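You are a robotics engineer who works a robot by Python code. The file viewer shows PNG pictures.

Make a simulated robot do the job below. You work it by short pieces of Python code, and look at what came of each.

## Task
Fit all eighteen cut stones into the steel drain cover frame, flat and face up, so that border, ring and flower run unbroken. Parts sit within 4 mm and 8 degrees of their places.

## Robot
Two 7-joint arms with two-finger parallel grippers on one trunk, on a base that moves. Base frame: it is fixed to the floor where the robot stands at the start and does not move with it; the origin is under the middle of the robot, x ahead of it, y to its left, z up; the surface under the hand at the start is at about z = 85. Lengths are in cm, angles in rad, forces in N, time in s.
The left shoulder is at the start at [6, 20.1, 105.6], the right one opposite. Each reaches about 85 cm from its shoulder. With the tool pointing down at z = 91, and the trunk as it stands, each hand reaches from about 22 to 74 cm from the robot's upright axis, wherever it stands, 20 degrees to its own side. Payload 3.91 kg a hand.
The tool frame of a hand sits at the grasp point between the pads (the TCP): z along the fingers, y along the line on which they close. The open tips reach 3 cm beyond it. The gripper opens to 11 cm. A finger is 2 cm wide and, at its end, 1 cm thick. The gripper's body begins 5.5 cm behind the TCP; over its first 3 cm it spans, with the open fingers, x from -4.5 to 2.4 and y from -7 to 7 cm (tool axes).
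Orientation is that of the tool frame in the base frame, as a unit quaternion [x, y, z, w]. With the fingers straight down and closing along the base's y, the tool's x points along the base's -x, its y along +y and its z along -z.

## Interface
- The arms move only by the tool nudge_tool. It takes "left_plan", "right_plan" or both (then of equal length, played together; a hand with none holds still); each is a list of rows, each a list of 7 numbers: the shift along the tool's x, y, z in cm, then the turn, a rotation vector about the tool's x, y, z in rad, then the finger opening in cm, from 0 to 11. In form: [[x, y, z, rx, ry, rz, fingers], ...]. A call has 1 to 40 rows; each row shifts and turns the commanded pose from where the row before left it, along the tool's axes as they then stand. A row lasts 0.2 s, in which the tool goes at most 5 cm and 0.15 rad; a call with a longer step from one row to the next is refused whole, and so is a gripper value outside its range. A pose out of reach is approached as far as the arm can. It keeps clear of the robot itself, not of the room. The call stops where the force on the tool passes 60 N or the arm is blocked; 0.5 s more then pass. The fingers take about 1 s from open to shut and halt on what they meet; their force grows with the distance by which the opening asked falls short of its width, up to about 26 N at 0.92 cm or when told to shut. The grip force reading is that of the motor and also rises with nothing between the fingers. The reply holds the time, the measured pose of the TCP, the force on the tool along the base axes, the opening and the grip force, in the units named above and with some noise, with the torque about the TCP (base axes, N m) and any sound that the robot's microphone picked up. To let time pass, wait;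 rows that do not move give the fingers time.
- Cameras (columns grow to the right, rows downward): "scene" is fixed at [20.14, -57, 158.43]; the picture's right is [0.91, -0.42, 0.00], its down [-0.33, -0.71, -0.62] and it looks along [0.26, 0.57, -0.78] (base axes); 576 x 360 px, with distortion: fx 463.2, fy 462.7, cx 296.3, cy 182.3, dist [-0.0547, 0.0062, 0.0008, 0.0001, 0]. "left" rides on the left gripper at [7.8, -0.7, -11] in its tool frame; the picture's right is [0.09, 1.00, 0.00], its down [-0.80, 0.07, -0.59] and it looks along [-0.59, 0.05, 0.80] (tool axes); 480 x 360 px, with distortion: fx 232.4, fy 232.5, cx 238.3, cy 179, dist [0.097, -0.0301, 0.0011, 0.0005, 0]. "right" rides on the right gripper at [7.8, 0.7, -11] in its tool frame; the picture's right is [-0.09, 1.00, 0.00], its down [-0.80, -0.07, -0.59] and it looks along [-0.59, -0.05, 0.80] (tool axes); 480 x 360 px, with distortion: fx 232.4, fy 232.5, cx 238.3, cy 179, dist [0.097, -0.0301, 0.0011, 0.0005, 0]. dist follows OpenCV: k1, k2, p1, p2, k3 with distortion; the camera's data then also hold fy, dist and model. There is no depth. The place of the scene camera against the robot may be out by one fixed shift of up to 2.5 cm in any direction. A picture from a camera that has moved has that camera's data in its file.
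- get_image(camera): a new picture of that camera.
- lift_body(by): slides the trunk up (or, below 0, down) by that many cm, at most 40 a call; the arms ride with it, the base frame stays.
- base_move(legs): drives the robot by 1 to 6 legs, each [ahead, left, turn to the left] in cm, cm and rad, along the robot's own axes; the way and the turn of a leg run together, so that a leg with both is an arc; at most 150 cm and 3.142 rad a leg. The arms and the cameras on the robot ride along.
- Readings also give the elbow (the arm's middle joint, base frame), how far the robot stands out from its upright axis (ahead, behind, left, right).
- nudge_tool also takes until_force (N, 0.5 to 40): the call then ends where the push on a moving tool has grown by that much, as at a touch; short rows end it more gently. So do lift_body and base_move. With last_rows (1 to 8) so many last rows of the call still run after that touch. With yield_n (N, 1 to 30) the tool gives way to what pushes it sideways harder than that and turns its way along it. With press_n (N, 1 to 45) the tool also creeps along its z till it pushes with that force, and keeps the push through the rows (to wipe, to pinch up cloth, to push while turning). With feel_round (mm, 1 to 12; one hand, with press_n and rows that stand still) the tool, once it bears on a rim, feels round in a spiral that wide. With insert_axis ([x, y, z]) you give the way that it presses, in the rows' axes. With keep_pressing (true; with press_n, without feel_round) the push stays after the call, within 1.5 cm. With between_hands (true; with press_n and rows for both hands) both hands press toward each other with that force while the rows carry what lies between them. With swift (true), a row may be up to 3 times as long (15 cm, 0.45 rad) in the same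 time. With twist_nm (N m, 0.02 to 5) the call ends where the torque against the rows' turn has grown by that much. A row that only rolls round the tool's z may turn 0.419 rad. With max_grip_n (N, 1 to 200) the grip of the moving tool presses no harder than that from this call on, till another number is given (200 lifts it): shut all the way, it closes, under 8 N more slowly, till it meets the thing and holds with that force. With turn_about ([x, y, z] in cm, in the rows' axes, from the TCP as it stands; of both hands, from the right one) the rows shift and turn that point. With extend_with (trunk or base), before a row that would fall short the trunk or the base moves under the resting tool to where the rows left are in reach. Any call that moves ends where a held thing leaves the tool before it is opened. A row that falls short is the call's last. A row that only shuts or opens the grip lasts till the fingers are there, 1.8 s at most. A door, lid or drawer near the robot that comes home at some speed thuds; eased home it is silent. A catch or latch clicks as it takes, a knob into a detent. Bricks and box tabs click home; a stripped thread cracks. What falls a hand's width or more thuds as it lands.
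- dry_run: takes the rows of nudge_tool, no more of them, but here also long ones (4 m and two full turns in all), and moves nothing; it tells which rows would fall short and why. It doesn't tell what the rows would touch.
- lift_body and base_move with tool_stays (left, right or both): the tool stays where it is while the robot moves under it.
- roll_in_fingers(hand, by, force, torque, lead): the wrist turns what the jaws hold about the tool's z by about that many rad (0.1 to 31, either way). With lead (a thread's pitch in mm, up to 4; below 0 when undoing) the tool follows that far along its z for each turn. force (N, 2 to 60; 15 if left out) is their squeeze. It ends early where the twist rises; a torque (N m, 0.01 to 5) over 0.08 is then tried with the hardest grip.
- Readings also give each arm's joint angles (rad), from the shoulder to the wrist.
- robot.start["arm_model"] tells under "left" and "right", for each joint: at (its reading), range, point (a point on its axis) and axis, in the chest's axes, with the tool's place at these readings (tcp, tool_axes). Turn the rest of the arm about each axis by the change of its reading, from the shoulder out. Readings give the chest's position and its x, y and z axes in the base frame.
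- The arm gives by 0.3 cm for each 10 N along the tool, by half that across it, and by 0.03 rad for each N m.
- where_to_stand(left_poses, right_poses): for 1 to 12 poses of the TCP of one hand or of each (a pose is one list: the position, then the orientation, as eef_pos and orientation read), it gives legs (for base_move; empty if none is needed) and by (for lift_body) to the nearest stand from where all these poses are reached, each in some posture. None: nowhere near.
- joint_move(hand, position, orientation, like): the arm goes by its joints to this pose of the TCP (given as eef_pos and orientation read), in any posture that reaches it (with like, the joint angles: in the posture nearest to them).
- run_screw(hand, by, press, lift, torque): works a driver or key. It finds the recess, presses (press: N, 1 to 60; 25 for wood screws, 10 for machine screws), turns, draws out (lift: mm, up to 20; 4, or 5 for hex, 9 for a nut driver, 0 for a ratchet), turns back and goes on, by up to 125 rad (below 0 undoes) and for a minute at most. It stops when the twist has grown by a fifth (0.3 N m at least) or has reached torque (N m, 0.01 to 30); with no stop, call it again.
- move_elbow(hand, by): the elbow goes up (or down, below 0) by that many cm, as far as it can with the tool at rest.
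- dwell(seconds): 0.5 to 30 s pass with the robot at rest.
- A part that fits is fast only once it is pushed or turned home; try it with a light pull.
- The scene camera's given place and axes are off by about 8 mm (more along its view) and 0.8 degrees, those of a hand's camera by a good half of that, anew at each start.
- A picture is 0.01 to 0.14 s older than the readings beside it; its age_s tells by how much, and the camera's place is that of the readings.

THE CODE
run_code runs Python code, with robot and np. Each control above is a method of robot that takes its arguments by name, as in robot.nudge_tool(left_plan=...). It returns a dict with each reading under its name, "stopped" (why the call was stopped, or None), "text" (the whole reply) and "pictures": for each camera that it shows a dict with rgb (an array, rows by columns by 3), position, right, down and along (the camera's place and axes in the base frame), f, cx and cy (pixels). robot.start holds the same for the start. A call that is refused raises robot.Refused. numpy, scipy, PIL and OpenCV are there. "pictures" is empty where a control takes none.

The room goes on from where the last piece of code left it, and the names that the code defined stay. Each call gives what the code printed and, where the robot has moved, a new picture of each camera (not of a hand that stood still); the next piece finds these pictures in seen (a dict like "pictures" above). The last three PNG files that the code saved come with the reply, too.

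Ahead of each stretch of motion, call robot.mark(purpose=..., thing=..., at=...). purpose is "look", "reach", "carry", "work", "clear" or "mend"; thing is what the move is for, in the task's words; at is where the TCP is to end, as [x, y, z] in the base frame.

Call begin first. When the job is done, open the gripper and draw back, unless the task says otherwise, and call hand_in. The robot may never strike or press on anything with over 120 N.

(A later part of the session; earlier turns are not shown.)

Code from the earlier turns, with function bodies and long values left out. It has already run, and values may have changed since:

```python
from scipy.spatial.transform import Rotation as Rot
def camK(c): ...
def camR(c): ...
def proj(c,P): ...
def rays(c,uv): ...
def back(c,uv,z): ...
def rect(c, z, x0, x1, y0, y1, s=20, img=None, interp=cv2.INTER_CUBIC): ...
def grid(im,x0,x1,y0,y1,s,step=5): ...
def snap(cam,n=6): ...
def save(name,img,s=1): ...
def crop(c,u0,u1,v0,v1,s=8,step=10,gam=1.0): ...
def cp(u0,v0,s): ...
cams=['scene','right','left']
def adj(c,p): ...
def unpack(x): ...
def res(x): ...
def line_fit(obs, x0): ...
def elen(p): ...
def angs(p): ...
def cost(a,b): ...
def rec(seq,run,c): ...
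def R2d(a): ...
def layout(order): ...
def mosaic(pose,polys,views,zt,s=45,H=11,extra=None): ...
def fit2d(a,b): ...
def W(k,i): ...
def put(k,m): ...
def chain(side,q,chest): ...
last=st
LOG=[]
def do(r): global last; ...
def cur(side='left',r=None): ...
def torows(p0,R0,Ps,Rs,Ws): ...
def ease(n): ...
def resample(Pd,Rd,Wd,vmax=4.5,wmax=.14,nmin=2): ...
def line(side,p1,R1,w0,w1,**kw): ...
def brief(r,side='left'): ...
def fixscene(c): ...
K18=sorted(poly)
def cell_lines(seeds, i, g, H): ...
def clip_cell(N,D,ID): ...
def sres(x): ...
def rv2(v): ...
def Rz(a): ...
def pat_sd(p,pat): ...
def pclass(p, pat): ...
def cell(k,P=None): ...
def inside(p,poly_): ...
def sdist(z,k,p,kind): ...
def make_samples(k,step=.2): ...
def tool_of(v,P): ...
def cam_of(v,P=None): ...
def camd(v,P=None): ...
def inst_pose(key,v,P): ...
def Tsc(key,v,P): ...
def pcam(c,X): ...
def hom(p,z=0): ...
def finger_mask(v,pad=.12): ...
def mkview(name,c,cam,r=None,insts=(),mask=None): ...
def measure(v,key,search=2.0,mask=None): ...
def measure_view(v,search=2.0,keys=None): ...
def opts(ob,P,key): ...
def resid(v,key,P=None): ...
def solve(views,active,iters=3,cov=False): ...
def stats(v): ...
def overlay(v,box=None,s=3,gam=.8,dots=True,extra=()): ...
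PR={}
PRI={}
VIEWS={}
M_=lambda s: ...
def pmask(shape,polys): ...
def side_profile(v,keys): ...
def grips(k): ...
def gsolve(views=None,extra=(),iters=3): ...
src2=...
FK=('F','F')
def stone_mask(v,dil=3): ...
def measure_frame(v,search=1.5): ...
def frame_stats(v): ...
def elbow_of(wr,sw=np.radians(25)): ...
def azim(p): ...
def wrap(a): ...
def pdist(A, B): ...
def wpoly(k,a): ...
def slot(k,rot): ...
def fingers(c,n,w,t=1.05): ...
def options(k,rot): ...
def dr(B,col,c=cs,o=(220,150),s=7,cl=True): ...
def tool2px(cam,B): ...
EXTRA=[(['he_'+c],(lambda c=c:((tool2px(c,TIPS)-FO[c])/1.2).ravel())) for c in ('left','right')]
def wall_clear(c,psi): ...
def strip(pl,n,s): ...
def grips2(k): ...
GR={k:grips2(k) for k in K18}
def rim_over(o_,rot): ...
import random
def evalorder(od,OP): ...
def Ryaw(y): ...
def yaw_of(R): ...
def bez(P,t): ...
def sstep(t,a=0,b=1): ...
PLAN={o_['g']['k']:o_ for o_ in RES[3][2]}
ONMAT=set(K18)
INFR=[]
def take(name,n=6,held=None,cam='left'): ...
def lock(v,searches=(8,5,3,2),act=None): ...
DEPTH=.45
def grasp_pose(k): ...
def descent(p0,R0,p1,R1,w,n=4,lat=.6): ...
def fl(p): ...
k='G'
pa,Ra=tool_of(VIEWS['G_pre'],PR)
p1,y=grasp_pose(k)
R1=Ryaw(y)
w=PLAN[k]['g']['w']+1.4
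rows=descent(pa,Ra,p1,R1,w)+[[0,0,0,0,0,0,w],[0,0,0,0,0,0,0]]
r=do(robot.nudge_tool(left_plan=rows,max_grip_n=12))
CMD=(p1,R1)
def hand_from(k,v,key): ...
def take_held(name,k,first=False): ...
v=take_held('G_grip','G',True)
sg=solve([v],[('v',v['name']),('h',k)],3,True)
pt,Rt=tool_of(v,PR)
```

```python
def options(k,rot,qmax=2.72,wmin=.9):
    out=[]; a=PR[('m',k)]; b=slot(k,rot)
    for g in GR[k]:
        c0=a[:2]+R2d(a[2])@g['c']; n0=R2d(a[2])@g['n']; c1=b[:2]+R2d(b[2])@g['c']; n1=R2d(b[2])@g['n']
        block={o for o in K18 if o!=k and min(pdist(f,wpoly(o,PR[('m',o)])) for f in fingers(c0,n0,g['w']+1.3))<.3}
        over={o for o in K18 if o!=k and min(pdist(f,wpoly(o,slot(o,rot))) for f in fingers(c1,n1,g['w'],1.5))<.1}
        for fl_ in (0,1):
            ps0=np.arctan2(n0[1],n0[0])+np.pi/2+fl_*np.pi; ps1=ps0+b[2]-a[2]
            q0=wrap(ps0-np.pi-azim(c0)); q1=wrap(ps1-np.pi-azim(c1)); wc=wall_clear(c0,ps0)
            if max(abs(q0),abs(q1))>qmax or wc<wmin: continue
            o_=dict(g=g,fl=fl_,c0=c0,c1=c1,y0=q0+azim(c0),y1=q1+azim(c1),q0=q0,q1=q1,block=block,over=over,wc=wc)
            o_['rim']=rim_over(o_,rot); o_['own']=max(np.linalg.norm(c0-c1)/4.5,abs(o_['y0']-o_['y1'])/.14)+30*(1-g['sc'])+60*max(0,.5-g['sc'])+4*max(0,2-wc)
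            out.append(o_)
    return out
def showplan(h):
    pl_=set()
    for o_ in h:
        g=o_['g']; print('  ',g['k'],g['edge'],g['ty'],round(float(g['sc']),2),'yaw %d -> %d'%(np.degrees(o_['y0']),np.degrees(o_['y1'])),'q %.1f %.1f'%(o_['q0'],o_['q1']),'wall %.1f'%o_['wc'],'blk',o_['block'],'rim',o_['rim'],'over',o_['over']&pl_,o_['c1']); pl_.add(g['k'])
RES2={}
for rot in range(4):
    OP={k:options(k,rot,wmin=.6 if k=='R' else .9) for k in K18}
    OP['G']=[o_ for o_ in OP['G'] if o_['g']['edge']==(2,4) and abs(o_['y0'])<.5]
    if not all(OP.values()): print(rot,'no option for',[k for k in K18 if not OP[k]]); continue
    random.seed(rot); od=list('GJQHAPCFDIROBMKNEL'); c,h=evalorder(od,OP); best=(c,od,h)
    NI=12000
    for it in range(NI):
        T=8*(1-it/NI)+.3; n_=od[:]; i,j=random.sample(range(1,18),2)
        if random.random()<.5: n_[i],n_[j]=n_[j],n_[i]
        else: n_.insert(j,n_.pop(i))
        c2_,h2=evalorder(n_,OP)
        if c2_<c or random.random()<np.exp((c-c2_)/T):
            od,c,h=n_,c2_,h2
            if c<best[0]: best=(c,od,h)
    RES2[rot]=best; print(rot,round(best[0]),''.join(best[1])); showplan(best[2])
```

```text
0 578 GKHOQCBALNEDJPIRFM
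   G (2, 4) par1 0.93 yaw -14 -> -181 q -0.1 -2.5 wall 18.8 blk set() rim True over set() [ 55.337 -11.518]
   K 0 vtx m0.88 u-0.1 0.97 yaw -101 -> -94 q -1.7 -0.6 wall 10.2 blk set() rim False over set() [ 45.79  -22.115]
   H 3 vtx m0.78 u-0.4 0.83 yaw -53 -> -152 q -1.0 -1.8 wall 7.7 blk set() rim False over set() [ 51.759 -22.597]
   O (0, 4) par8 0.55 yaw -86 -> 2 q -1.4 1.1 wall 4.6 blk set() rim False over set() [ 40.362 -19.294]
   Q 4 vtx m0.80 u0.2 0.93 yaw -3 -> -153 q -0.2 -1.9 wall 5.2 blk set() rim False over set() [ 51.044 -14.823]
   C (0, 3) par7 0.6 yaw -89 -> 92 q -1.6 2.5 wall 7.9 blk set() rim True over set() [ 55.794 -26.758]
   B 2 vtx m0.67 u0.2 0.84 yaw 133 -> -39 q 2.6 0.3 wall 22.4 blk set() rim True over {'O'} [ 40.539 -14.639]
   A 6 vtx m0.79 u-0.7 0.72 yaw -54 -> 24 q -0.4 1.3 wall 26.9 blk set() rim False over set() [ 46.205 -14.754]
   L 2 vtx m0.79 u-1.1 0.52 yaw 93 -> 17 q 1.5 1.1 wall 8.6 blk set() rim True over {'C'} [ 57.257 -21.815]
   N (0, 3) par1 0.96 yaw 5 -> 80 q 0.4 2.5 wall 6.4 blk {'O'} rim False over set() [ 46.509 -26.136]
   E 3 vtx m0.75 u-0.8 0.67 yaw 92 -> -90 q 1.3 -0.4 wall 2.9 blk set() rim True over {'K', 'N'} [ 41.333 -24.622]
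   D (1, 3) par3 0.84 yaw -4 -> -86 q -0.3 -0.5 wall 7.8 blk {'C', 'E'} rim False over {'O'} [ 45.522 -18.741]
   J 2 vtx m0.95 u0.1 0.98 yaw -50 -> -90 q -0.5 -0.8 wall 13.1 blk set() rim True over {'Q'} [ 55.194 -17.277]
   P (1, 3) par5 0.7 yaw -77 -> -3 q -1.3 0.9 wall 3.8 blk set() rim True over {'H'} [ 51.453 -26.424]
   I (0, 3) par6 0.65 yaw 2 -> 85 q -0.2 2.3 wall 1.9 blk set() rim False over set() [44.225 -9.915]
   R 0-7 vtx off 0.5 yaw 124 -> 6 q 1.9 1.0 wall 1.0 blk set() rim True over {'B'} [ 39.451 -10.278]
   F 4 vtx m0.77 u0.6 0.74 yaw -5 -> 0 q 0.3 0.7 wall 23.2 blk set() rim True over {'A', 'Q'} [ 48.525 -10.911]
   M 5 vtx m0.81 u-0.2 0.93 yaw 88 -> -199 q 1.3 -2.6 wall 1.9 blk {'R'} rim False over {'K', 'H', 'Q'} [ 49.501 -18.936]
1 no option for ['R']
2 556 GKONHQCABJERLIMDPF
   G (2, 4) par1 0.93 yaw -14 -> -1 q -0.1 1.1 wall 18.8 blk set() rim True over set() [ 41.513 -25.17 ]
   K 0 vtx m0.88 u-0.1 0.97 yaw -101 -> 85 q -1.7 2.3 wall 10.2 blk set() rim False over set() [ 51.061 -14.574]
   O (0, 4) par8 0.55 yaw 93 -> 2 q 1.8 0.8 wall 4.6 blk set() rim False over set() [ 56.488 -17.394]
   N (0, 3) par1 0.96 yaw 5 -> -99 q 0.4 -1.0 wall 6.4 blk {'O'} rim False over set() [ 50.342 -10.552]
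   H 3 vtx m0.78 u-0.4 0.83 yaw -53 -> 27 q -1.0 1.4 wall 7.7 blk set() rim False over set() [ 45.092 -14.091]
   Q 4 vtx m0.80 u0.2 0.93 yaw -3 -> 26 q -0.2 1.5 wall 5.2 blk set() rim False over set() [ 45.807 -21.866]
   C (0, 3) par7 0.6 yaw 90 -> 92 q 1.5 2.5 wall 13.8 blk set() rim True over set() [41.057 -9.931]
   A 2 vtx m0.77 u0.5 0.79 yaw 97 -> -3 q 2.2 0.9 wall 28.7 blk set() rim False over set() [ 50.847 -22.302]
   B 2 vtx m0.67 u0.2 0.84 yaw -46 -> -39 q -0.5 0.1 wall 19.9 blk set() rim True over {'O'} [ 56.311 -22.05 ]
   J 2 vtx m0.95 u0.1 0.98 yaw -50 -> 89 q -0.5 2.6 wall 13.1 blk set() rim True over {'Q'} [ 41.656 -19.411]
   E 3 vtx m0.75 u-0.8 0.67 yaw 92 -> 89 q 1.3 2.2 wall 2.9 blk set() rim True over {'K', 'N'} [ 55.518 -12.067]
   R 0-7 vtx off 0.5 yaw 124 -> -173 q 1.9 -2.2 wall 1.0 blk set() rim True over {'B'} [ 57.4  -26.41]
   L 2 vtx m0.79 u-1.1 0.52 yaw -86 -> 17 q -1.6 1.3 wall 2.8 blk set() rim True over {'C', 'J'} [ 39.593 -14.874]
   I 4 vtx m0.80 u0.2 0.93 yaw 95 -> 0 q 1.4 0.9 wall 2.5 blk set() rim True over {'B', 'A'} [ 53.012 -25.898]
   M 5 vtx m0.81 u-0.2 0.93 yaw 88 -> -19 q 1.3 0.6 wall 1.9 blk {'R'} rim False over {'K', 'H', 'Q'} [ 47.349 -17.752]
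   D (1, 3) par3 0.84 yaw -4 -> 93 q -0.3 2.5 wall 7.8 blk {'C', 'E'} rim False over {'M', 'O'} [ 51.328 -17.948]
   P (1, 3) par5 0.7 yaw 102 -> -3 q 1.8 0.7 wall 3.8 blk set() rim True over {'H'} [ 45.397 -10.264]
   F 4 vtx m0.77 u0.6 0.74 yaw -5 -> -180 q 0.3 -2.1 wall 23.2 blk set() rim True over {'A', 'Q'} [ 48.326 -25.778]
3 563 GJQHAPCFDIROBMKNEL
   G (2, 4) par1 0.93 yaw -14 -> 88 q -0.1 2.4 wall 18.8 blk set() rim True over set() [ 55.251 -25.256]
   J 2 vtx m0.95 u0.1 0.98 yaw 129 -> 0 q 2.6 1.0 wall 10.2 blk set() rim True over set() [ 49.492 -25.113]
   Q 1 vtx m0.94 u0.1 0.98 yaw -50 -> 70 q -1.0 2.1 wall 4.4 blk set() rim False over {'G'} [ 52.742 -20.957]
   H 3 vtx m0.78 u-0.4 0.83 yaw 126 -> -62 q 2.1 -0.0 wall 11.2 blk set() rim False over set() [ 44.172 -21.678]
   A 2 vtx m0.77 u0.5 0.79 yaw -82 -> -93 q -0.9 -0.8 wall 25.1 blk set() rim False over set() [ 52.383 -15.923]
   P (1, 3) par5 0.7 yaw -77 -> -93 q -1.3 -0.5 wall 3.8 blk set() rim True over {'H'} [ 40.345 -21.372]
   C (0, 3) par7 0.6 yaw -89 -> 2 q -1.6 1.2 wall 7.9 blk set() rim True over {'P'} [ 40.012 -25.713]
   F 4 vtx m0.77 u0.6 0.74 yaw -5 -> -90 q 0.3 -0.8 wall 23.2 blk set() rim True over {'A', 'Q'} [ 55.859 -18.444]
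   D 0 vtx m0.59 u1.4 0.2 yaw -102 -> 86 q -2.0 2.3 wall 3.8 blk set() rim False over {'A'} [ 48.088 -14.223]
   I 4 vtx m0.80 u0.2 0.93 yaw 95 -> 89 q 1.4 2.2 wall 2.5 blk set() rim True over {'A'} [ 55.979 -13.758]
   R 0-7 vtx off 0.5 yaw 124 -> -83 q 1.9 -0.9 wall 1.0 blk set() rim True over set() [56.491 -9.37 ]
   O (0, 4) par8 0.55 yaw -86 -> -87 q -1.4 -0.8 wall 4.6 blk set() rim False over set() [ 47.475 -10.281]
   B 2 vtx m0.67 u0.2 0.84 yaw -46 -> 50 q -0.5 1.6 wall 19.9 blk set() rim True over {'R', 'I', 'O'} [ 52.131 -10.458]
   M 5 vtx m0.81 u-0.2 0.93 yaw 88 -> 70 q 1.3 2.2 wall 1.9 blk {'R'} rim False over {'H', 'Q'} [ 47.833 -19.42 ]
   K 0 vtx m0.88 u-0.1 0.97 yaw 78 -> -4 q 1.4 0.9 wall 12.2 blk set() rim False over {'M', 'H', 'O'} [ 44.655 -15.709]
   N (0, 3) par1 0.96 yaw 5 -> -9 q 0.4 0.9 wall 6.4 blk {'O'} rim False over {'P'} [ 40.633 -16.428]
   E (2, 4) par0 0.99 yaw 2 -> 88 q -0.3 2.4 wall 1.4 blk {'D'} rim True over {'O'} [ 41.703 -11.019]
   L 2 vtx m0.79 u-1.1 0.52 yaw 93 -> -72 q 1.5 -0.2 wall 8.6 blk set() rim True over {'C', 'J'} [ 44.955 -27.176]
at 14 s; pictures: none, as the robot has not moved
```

```python
ROT=2
def capsule_check(Ps,Rs,sw=np.radians(28)):
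    # least clearances of wrist/forearm to shelf, of hand and elbow to walls, and the largest wrist roll
    sh=wl=el=1e9;q=0
    for p,R in zip(Ps,Rs):
        wr=p-20.5*R[:,2]; e=elbow_of(wr,sw); s=np.linspace(0,1,16)[:,None]; F=wr+(e-wr)*s; rad=3.7+1.8*s[:,0]
        dx=np.maximum(54.6+.027*F[:,1]-F[:,0],0); dz=np.maximum(117.3-F[:,2],0); sh=min(sh,(np.hypot(dx,dz)-rad).min())
        wl=min(wl,wall_clear(p[:2],yaw_of(R)+np.pi)); el=min(el,34.5-.03*(e[0]-40)-e[1]-6.8)
        d=wr-e; q=max(q,abs(wrap(yaw_of(R)-np.arctan2(d[1],d[0]))))
    return dict(shelf=round(float(sh),1),wall=round(float(wl),1),elbow=round(float(el),1),q7=round(float(q),2))
def transit(p0,R0,y0,p1,y1,zc,w0,w1,up=1.0,ya=0.,yb=1.,wa=0.,wb=.6,via=None,vmax=4.6,wmax=.145):
    # rise by `up` straight, sweep over at height zc, settle at p1; yaw turns on the way
    p0=np.array(p0);p1=np.array(p1); N=300; t=np.linspace(0,1,N)
    XY=bez([p0[:2],p1[:2]] if via is None else [p0[:2],via,p1[:2]],t); d=np.r_[0,np.cumsum(np.linalg.norm(np.diff(XY,axis=0),axis=1))]; D=d[-1]
    za=p0[2]+up
    z=za+(zc-za)*(1-np.exp(-d/1.0))+(p1[2]-zc)*sstep(d,max(D-6,D/2),D)
    yw=y0+(y1-y0)*np.clip((t-ya)/(yb-ya),0,1); Wd=w0+(w1-w0)*sstep(t,wa,wb)
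    n0=12; Pd=np.r_[np.c_[np.repeat(p0[None,:2],n0,0),np.linspace(p0[2],za,n0,endpoint=False)],np.c_[XY,z]]
    yw=np.r_[np.full(n0,y0),yw]; Wd=np.r_[np.full(n0,w0),Wd]; dv=Rot.from_matrix(Ryaw(y0).T@R0).as_rotvec(); fade=1-np.r_[np.zeros(n0),t]
    vm=np.r_[np.full(n0,.9),np.minimum(vmax,1.2+1.5*d)]
    P_,R_,W_=resample(Pd,[Ryaw(a)@rv2(dv*f) for a,f in zip(yw,fade)],Wd,vmax=vm,wmax=wmax)
    return P_,R_,W_
def place_pose(k,target,zt,yref):
    # level-stone tool pose that puts the held stone at target=(x,y,th) with its top at zt
    h=PR[('h',k)]; y=yref+wrap(target[2]-h[2]-yref); R=Ryaw(y)
    return np.r_[target[:2],zt]-R@np.array([h[0],h[1],h[3]]),y
def now_pose(v,yref):
    pa,Ra=tool_of(v,PR); return pa,Ra,yref+wrap(yaw_of(Ra)-yref)
PR['zf']=PR['zr'].copy()
k='G'; PLAN={o_['g']['k']:o_ for o_ in RES2[2][2]}
pa,Ra,ya=now_pose(VIEWS['G_grip'],PLAN[k]['y0'])
p1,y1=place_pose(k,slot(k,ROT),PR['zr'][0]+1.1+.6,PLAN[k]['y1'])
P_,R_,W_=transit(pa,Ra,ya,p1,y1,pa[2]+2.3,0,0,up=1.4)
rows=torows(pa,Ra,P_,R_,W_); print(P_,capsule_check(P_,R_),robot.dry_run(left_plan=rows)['text'])
robot.mark(purpose='carry',thing='large corner stone to the near right corner of the frame',at=fl(p1))
r=do(robot.nudge_tool(left_plan=rows)); brief(r); CMD=(p1,Ryaw(y1))
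v=take('G_hov',held='G'); h0=PR[('h',k)].copy()
for s in (6,4,2,1.5): measure_view(v,s); solve([v],[('h',k)],2)
print(stats(v),PR[('h',k)]-h0,v['pt']-p1,Rot.from_matrix(CMD[1].T@v['Rt']).as_rotvec())
save('a.png',overlay(v,s=3,extra=[FK]))
```

```text
[[ 51.209   9.467  89.276]
 [ 51.209   9.467  89.91 ]
 [ 51.06    8.94   90.822]
 [ 50.045   5.339  91.332]
 [ 48.8     0.928  91.344]
 [ 47.555  -3.484  91.344]
 [ 46.31   -7.896  91.344]
 [ 45.066 -12.308  91.344]
 [ 43.821 -16.72   91.344]
 [ 42.621 -20.973  91.198]
 [ 41.755 -24.042  90.621]
 [ 41.434 -25.181  90.539]] {'shelf': 3.4, 'wall': 18.8, 'elbow': 12.5, 'q7': 1.16} every row is in reach
t 16.4 stop None pos [41.22, -25.0, 90.36] q [0.012, 1.0, 0.0, 0.002] F [-0.2, -0.6, -1.4] w 5.84 gf 10.2 J [-0.611, 0.553, 0.478, 1.578, -0.421, 1.401, 1.178] elb [29.76, 3.68, 115.97] chest [9.44, -16.75, 85.49]
G_hov n=110 med=0.09 rms=0.25 [-0.029 -0.003 -0.001  0.052  0.002 -0.001] [-0.189  0.235 -0.264] [-0.    -0.002 -0.004]
at 16 s; pictures: scene, left, a.png
```

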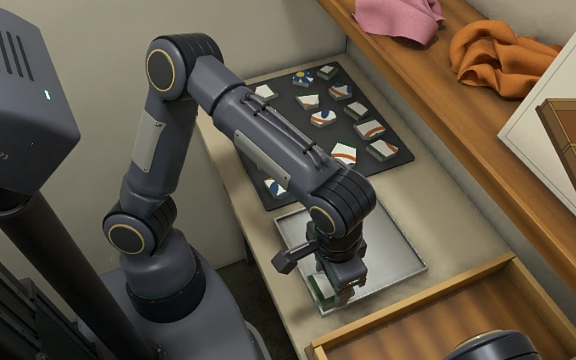

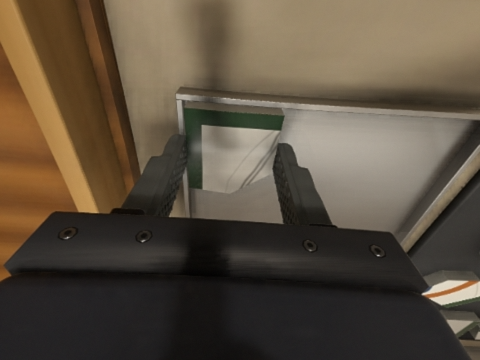

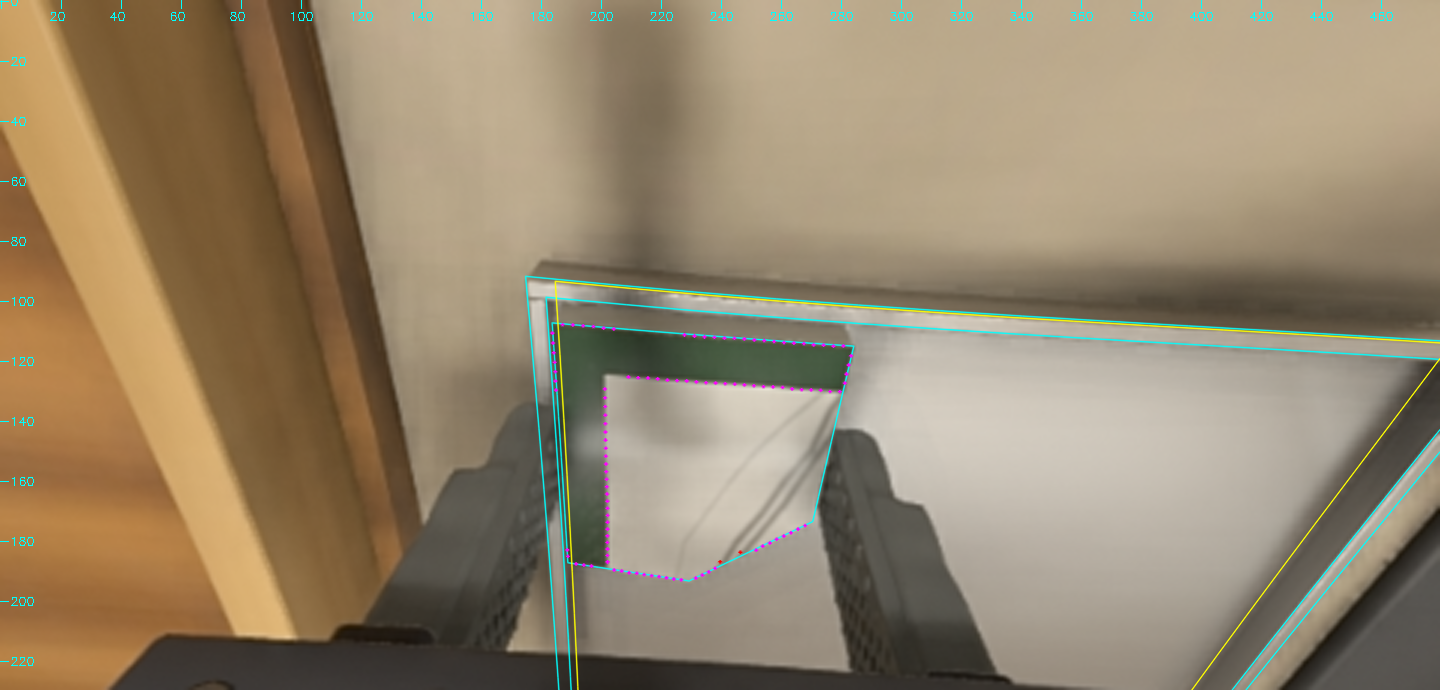

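```python
for it in range(3):
    measure_frame(v,2); solve([v],[('v',v['name'])],2)
print(PR[('v',v['name'])],frame_stats(v))
for it in range(2):
    measure_frame(v,1.5); measure_view(v,1.5); sg=gsolve()
print(PR[FK],PR['zr'],PR['zm'],PR['fdim'],PR['puz'][36:38],PR['he_left'],PR[('v',v['name'])],PR[('h','G')])
for n,vv in VIEWS.items(): print(n,frame_stats(vv))
save('a.png',overlay(v,(160,300,75,225),10,extra=[FK],dots=False))
save('b.png',crop(v['c'],160,300,75,225,10,20,.8))
save('c.png',overlay(v,(380,480,100,240),10,extra=[FK],dots=False))
```

```text
[-0.062 -0.001 -0.028  0.001 -0.002 -0.001] {10: (26, 0.15), 11: (20, 1.58), 22: (72, -0.01), 23: (45, -0.04), 30: (9, 0.03), 31: (7, 0.11)}
[ 48.449 -18.338  -0.016] [86.279] [86.513] [10.042 10.428  1.078  1.456] [0.156 9.886] [ 0.316  0.48   0.082  0.    -0.004 -0.001] [-0.024  0.004 -0.018  0.    -0.001 -0.001] [ 0.042 -0.123 -3.132  2.581  0.005 -0.   ]
s0 None
s2 {0: (77, -0.27), 1: (77, -0.29), 10: (77, -0.2), 11: (77, -0.24), 32: (77, 0.04), 33: (77, 0.21)}
r0 {0: (77, -0.35), 1: (77, -0.25)}
r1 {0: (48, -0.21), 1: (48, -0.11), 10: (38, -0.27), 11: (40, -0.3), 22: (77, -0.06), 23: (77, -0.08)}
l0 {0: (77, 0.27), 1: (76, 0.06), 12: (62, -0.19), 13: (77, -0.12), 22: (34, 0.02), 23: (28, -0.16), 30: (63, 0.51), 31: (58, 0.09)}
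l2 {0: (77, 0.3), 1: (77, 0.17), 12: (77, 0.14), 13: (77, 0.06), 22: (2, 0.26), 30: (42, 0.99), 31: (48, 0.48)}
G_pre None
G_grip None
G_hov {10: (26, 0.05), 11: (3, 1.43), 22: (72, -0.01), 23: (45, -0.02), 30: (9, 0.02), 31: (9, 0.08)}
at 16 s; pictures: a.png, b.png, c.png
```

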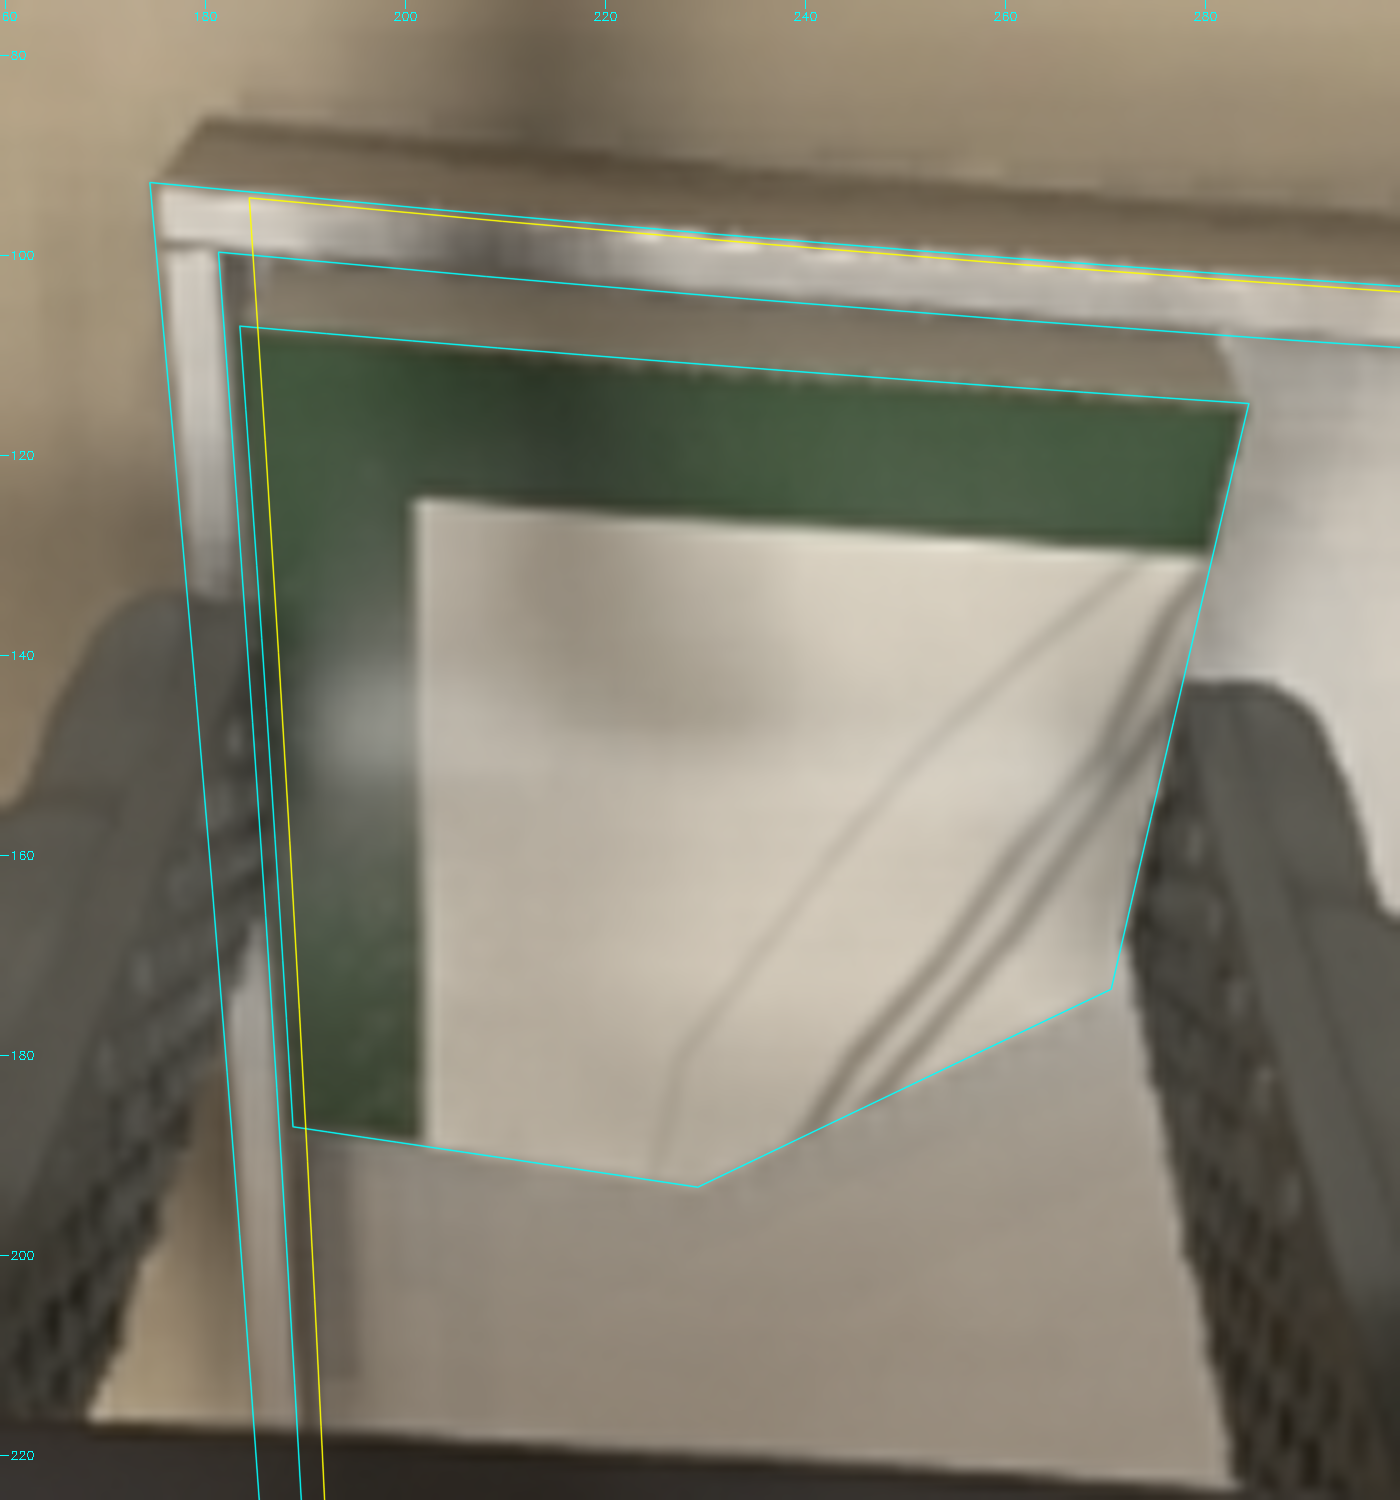

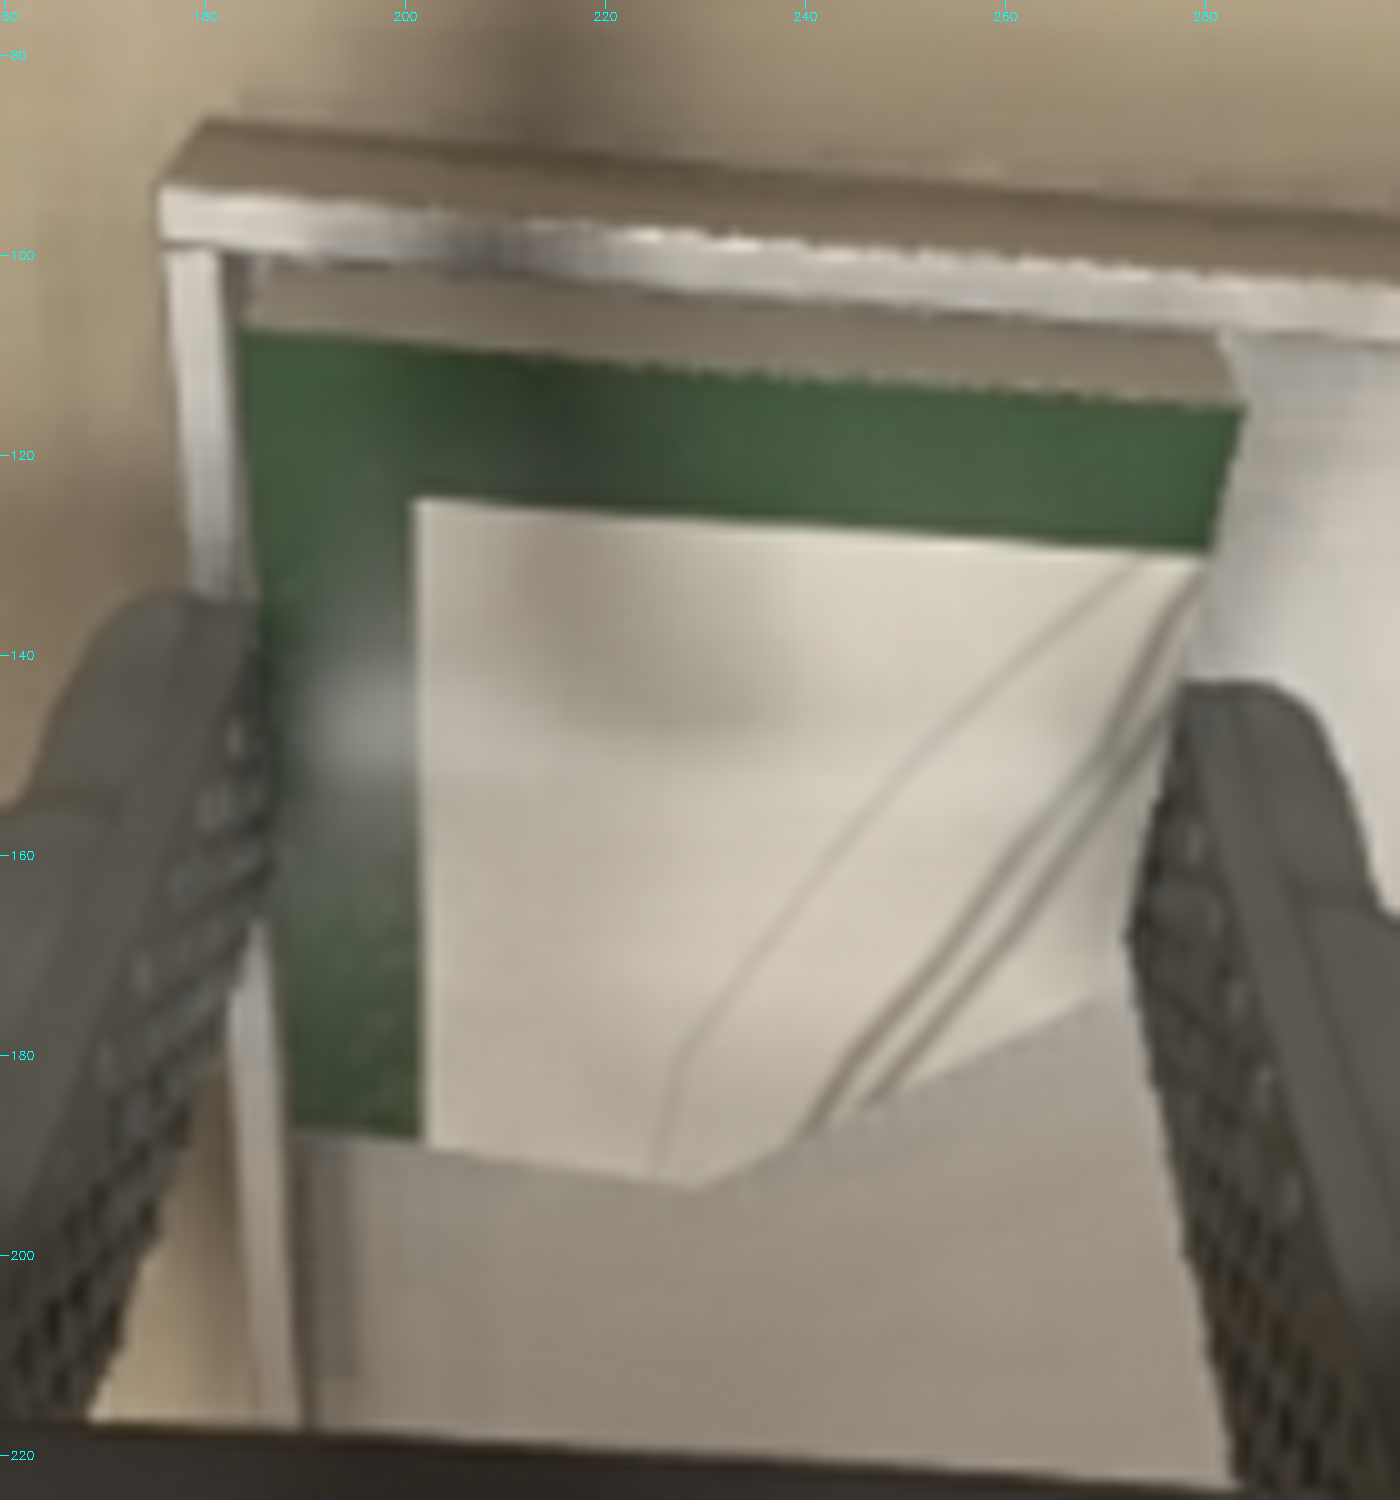

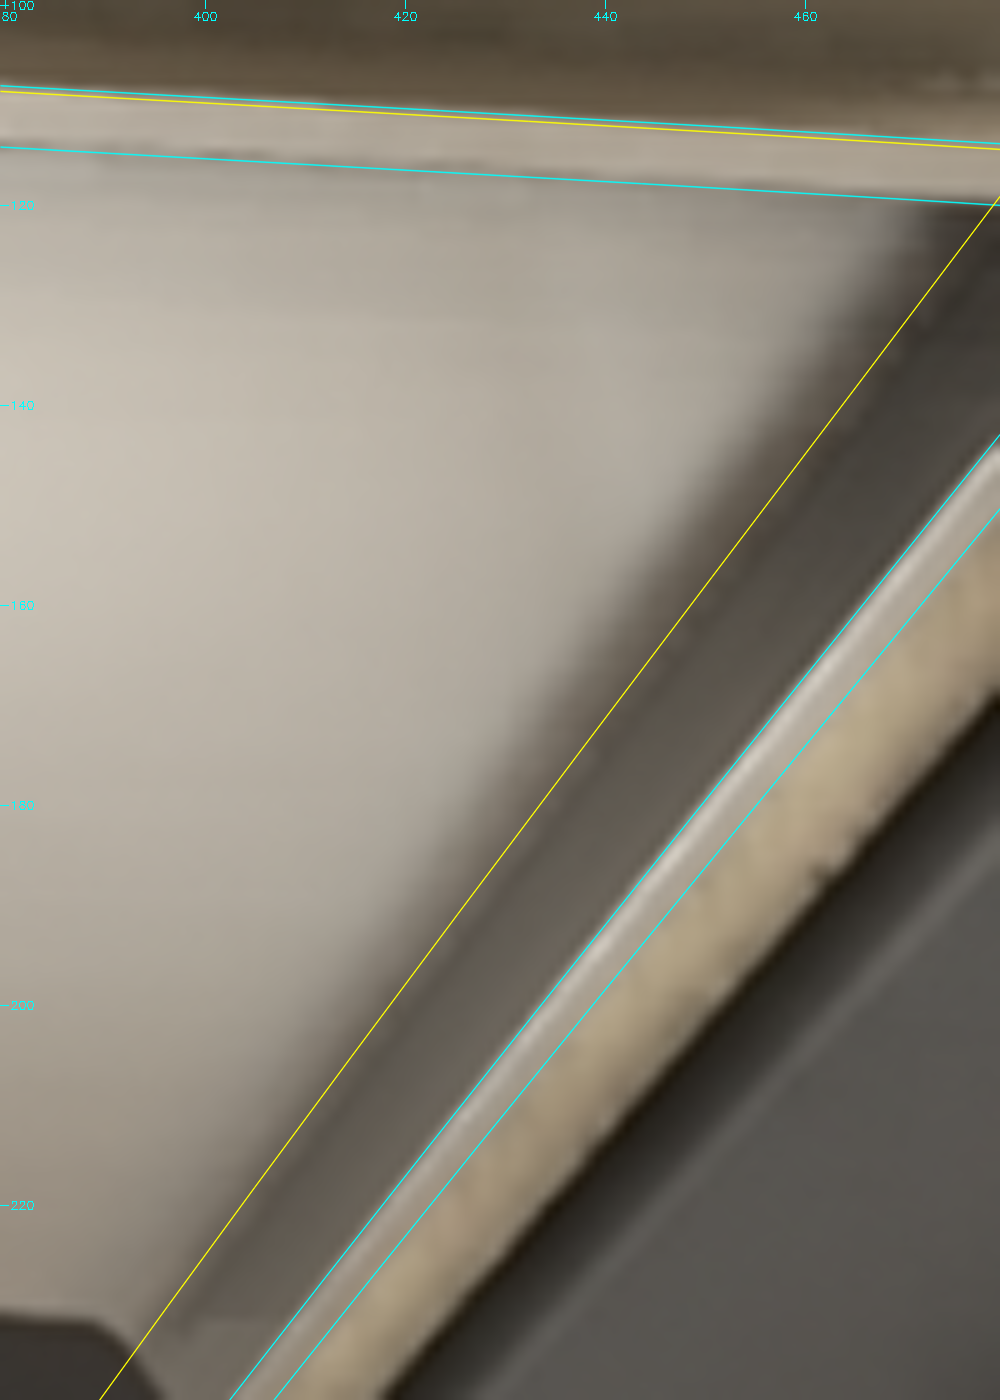

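```python
src2=src2.replace("[.5 if cl<3 else 1.0]*N","[(.5,3.,.5,1.5)[cl]]*N"); exec(src2)
for n,vv in VIEWS.items():
    if FK in vv['obs']: measure_frame(vv,1.5)
sg=gsolve(); print(PR[FK],PR['zr'],PR['fdim'],PR[('h','G')])
def insert_rows(pa,Ra,p1,R1,w=0,nl=2,step=.28):
    dz=pa[2]-p1[2]; n=max(3,int(np.ceil(dz/step))); rv=Rot.from_matrix(Ra.T@R1).as_rotvec()
    a=np.r_[np.linspace(0,1,nl+1)[1:],np.ones(n)]; z0=min(.06,dz*.1); zz=np.r_[np.linspace(0,z0,nl+1)[1:],z0+(dz-z0)*np.linspace(0,1,n+1)[1:]]
    return torows(pa,Ra,[np.r_[pa[:2]+(p1-pa)[:2]*b,pa[2]-c] for b,c in zip(a,zz)],[Ra@rv2(rv*b) for b in a],[w]*len(a))
def held_err(k,v,tg):
    t,R=inst_pose(('h',k),v,PR); th=np.arctan2(R[1,0],R[0,0]); return np.r_[t[:2]-tg[:2],np.degrees(wrap(th-tg[2])),t[2]-PR['zr'][0],np.degrees(R[:2,2])]
k='G'; pa,Ra,ya=now_pose(v,PLAN[k]['y1']); tg=slot(k,ROT); print(held_err(k,v,tg))
p1,y1=place_pose(k,tg,0,ya); p1[2]=PR['zr'][0]+3+.12; R1=Ryaw(y1)
rows=insert_rows(pa,Ra,p1,R1); print(np.array(rows))
robot.mark(purpose='carry',thing='large corner stone into its corner of the frame',at=fl(p1))
r=do(robot.nudge_tool(left_plan=rows,until_force=4)); brief(r); CMD=(p1,R1)
v=take('G_in',held='G')
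for s in (3,2,1.5): measure_view(v,s); measure_frame(v,s); solve([v],[('v',v['name'])],2)
print(stats(v),frame_stats(v),PR[('v',v['name'])],tool_of(v,PR)[0]-p1,held_err(k,v,tg))
save('a.png',overlay(v,(160,300,75,225),8,extra=[FK],dots=False))
```

```text
[ 48.478 -18.35   -0.016] [86.344] [ 9.964 10.485  1.089  1.461] [ 0.012 -0.112 -3.132  2.611  0.005 -0.   ]
[-0.238  0.3    0.131  1.264 -0.114  0.29 ]
[[-0.125 -0.147  0.03   0.     0.001  0.001  0.   ]
 [-0.125 -0.147  0.03   0.     0.001  0.001  0.   ]
 [-0.     0.     0.231  0.     0.     0.     0.   ]
 [-0.     0.     0.231  0.     0.     0.     0.   ]
 [-0.     0.     0.231  0.     0.     0.     0.   ]]
t 18.3 stop None pos [41.56, -25.24, 89.76] q [0.013, 1.0, 0.002, 0.001] F [0.2, 0.0, -2.0] w 5.84 gf 10.6 J [-0.613, 0.571, 0.471, 1.574, -0.429, 1.389, 1.176] elb [30.41, 3.54, 115.89] chest [9.44, -16.75, 85.49]
G_in n=277 med=0.10 rms=0.28 {10: (20, 0.03), 11: (10, 0.97), 22: (67, -0.01), 23: (50, 0.01), 30: (8, 0.01), 31: (7, -0.32)} [-0.081 -0.042 -0.097 -0.001  0.    -0.002] [ 0.118 -0.025  0.191] [ 0.122 -0.024  0.077  0.701 -0.084  0.294]
at 18 s; pictures: scene, left, a.png
```

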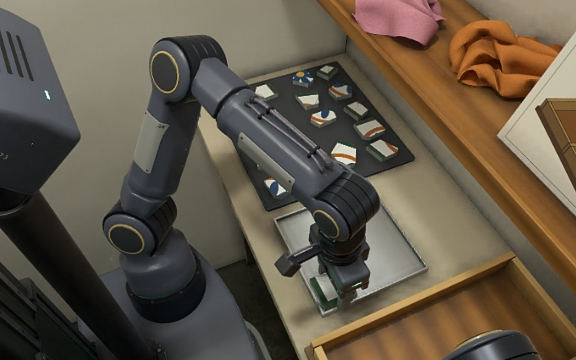

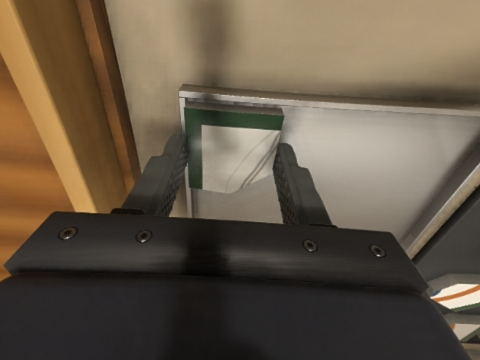

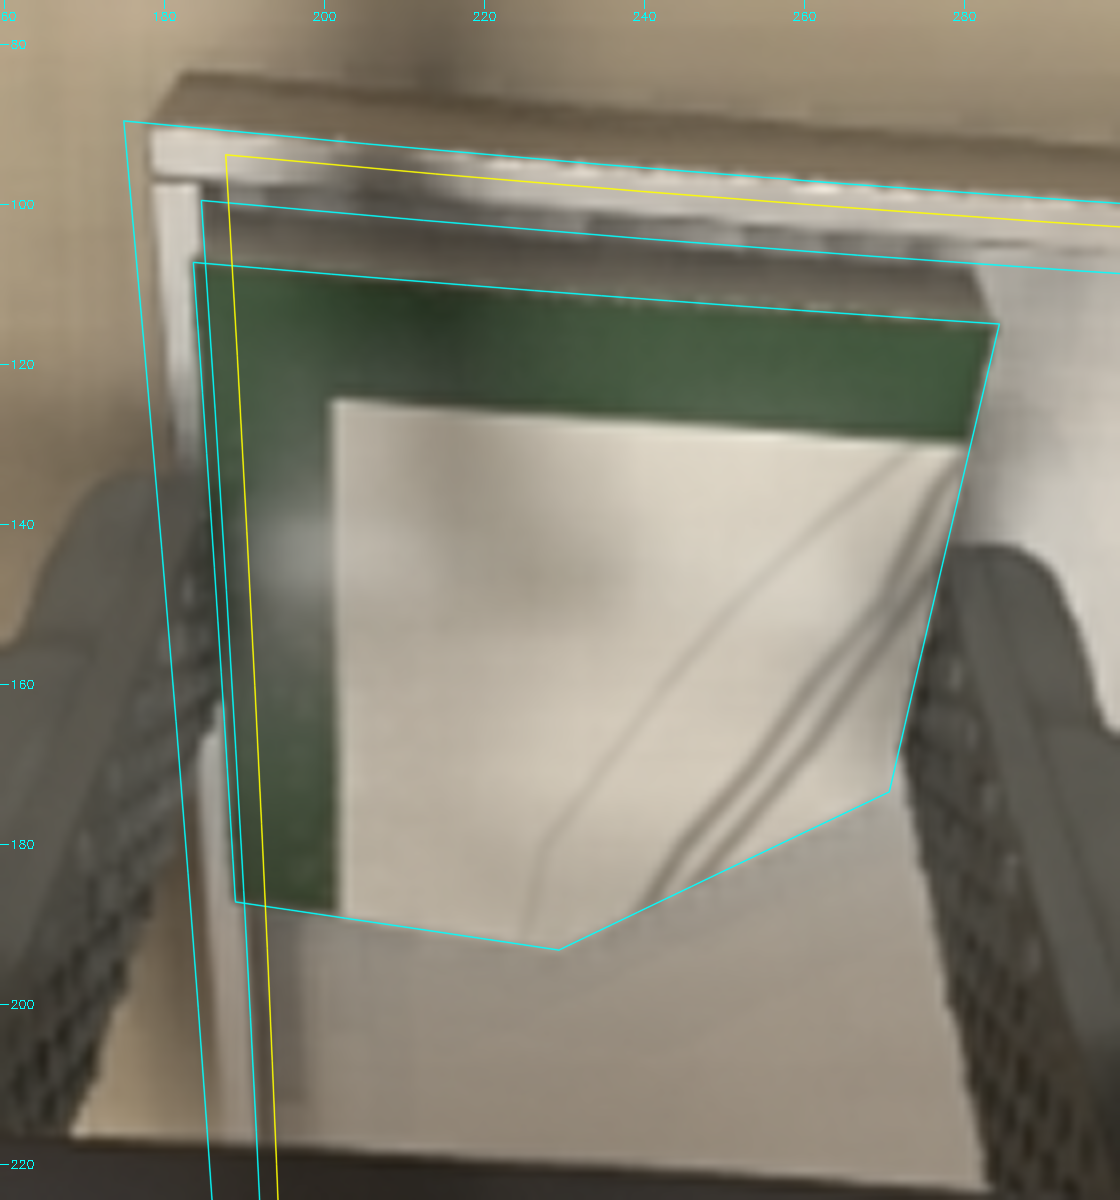

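```python
EXTRA.append((['fdim'],lambda:np.array([(PR['fdim'][1]-PR['fdim'][0]-.36)/.004])))
for it in range(3):
    sg=gsolve()
    for n,vv in VIEWS.items():
        if FK in vv['obs']: measure_frame(vv,1.5)
sg=gsolve(); print(PR[FK],PR['zr'],PR['zm'],PR['fdim'],PR[('h','G')],PR['he_left'])
for n,vv in VIEWS.items():
    print(n,frame_stats(vv),PR.get(('v',n)))
for n in ('G_pre','G_grip','G_hov','G_in'):
    vv=VIEWS[n]; pt,Rt=tool_of(vv,PR); print(n,pt,'read',vv['read']['left_eef_pos'],'cmd',vv['cmd'][0],Rot.from_matrix(Rt@vv['cmd'][1].T).as_rotvec(),vv['read']['chest position'])
tg=slot('G',ROT); print(held_err('G',VIEWS['G_hov'],tg),held_err('G',v,tg))
save('a.png',overlay(v,(160,300,75,225),8,extra=[FK],dots=False))
```

```text
[ 48.448 -18.33   -0.016] [86.28] [86.523] [10.051 10.414  1.126  1.469] [ 0.037 -0.144 -3.132  2.608  0.006 -0.001] [ 0.318  0.442  0.1   -0.001 -0.004 -0.001]
s0 None None
s2 {0: (77, -0.1), 1: (77, -0.57), 10: (77, -0.16), 11: (77, -0.38), 32: (77, 0.05), 33: (77, 0.18)} None
r0 {0: (77, -0.19), 1: (77, -0.52)} [ 0.027 -0.039 -0.015 -0.    -0.     0.001]
r1 {0: (47, -0.12), 1: (47, -0.31), 10: (38, -0.18), 11: (42, -0.49), 22: (77, -0.01), 23: (77, -0.18)} [ 0.022  0.098  0.04   0.     0.    -0.001]
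l0 {0: (77, 0.3), 1: (75, -0.14), 12: (61, -0.25), 13: (77, -0.09), 22: (34, 0.1), 23: (28, -0.3), 30: (63, 0.39), 31: (58, 0.02)} [-0.055 -0.009 -0.03   0.     0.002  0.001]
l2 {0: (77, 0.34), 1: (77, 0.02), 12: (77, -0.1), 13: (77, 0.27), 22: (2, 0.44), 30: (50, 0.55), 31: (48, 0.78)} [ 0.003 -0.034 -0.018  0.002  0.001  0.001]
G_pre None [ 0.043  0.01   0.052 -0.003  0.     0.   ]
G_grip None [ 0.02   0.016  0.028 -0.001 -0.001  0.   ]
G_hov {10: (26, 0.02), 11: (15, 1.21), 22: (72, -0.01), 23: (45, -0.06), 30: (9, -0.01), 31: (9, -0.0)} [-0.006  0.019 -0.006  0.    -0.    -0.   ]
G_in {10: (20, 0.02), 11: (10, 0.75), 22: (68, 0.0), 23: (50, 0.01), 30: (8, -0.05), 31: (9, -0.18)} [-0.056 -0.065 -0.051 -0.001  0.    -0.001]
G_pre [51.623  9.474 92.014] read [51.54, 9.41, 92.04] cmd [51.302  9.422 92.015] [-0.003  0.007  0.003] [9.54, -16.68, 85.75]
G_grip [51.234  9.506 89.071] read [51.12, 9.52, 89.01] cmd [51.273  9.457 89.062] [ 0.002 -0.     0.001] [9.54, -16.69, 85.75]
G_hov [ 41.238 -24.926  90.269] read [41.22, -25.0, 90.36] cmd [ 41.434 -25.181  90.539] [ 0.001 -0.002  0.004] [9.44, -16.75, 85.49]
G_in [ 41.604 -25.251  89.701] read [41.56, -25.24, 89.76] cmd [ 41.46  -25.203  89.464] [ 0.    -0.001  0.002] [9.44, -16.75, 85.49]
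[-0.215  0.23   0.12   1.381 -0.189  0.29 ] [ 0.149 -0.095  0.068  0.813 -0.149  0.301]
at 18 s; pictures: a.png
```

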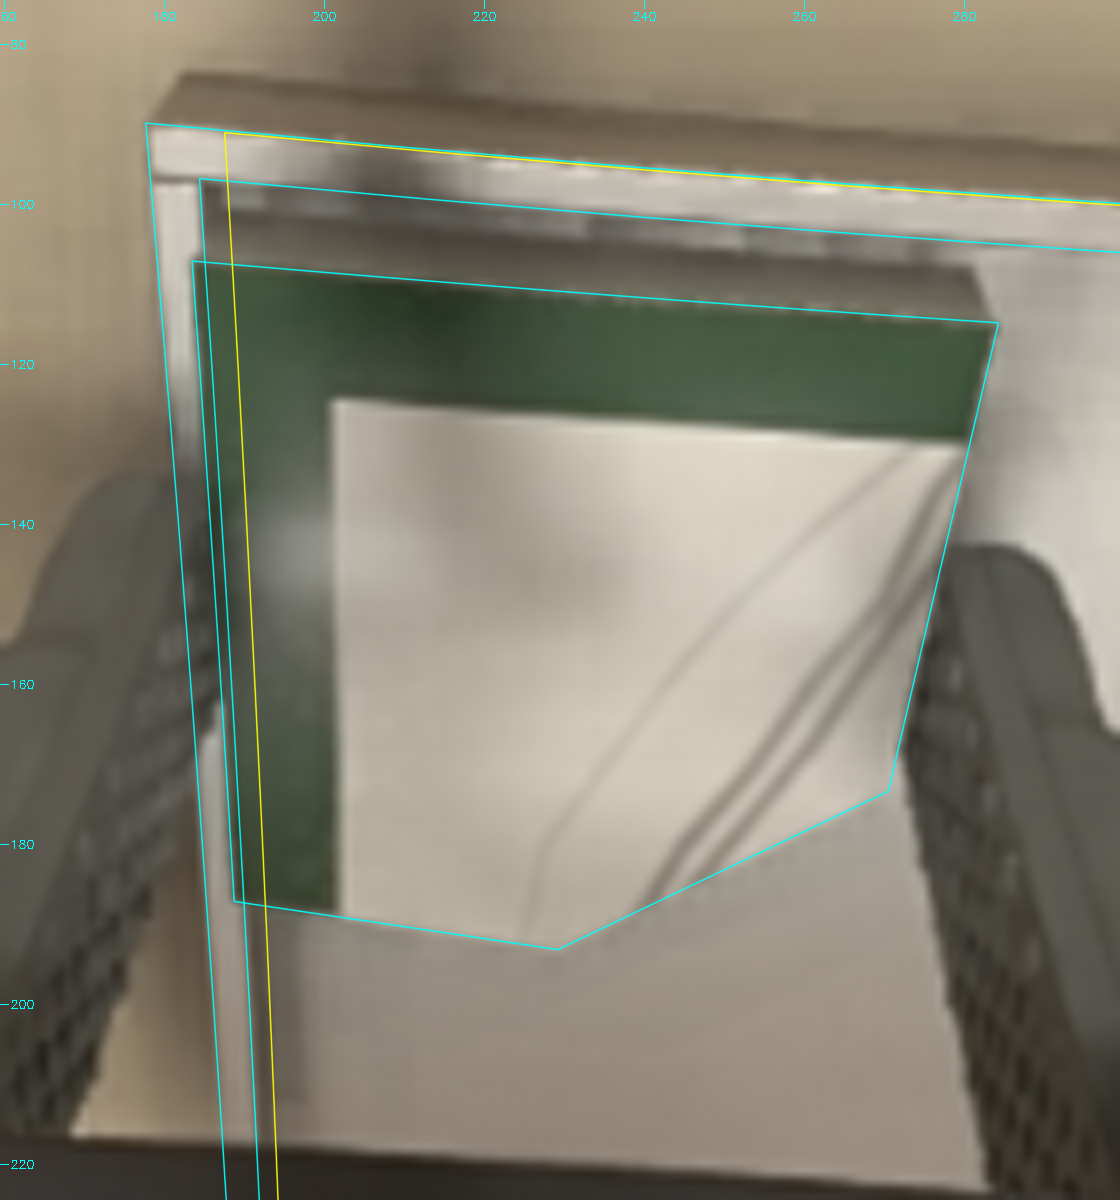

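```python
MOVES=[]
def go(rows,**kw):
    r=do(robot.nudge_tool(left_plan=rows,**kw)); MOVES.append((len(LOG)-1,np.array(rows))); return r
pa,Ra,ya=now_pose(v,PLAN[k]['y1']); p1,y1=place_pose(k,tg,0,ya); p1[2]=PR['zr'][0]+3+.12; R1=Ryaw(y1)
rows=descent(pa,Ra,p1,R1,0,n=3,lat=1.0); print(p1-pa)
r=go(rows,until_force=4); brief(r); CMD=(p1,R1)
v=take('G_in2',held='G')
for s in (3,2,1.5): measure_view(v,s); measure_frame(v,s); solve([v],[('v',v['name'])],2)
print(stats(v),frame_stats(v),PR[('v',v['name'])],tool_of(v,PR)[0]-p1,held_err(k,v,tg))
save('a.png',overlay(v,(160,300,75,225),8,extra=[FK],dots=False))
```

```text
[-0.145  0.096 -0.302]
t 19.2 stop None pos [41.48, -25.29, 89.5] q [0.013, 1.0, 0.001, 0.001] F [0.3, -0.1, -1.8] w 5.84 gf 9.8 J [-0.611, 0.567, 0.471, 1.585, -0.429, 1.381, 1.178] elb [30.36, 3.9, 115.86] chest [9.44, -16.75, 85.49]
G_in2 n=277 med=0.10 rms=0.26 {10: (19, -0.01), 11: (12, 0.69), 22: (68, -0.01), 23: (45, 0.01), 30: (8, 0.02), 31: (8, -0.06)} [-0.026  0.008  0.066  0.001 -0.     0.002] [-0.002 -0.001  0.067] [ 0.006  0.002  0.044  0.578 -0.23   0.239]
at 19 s; pictures: scene, a.png
```

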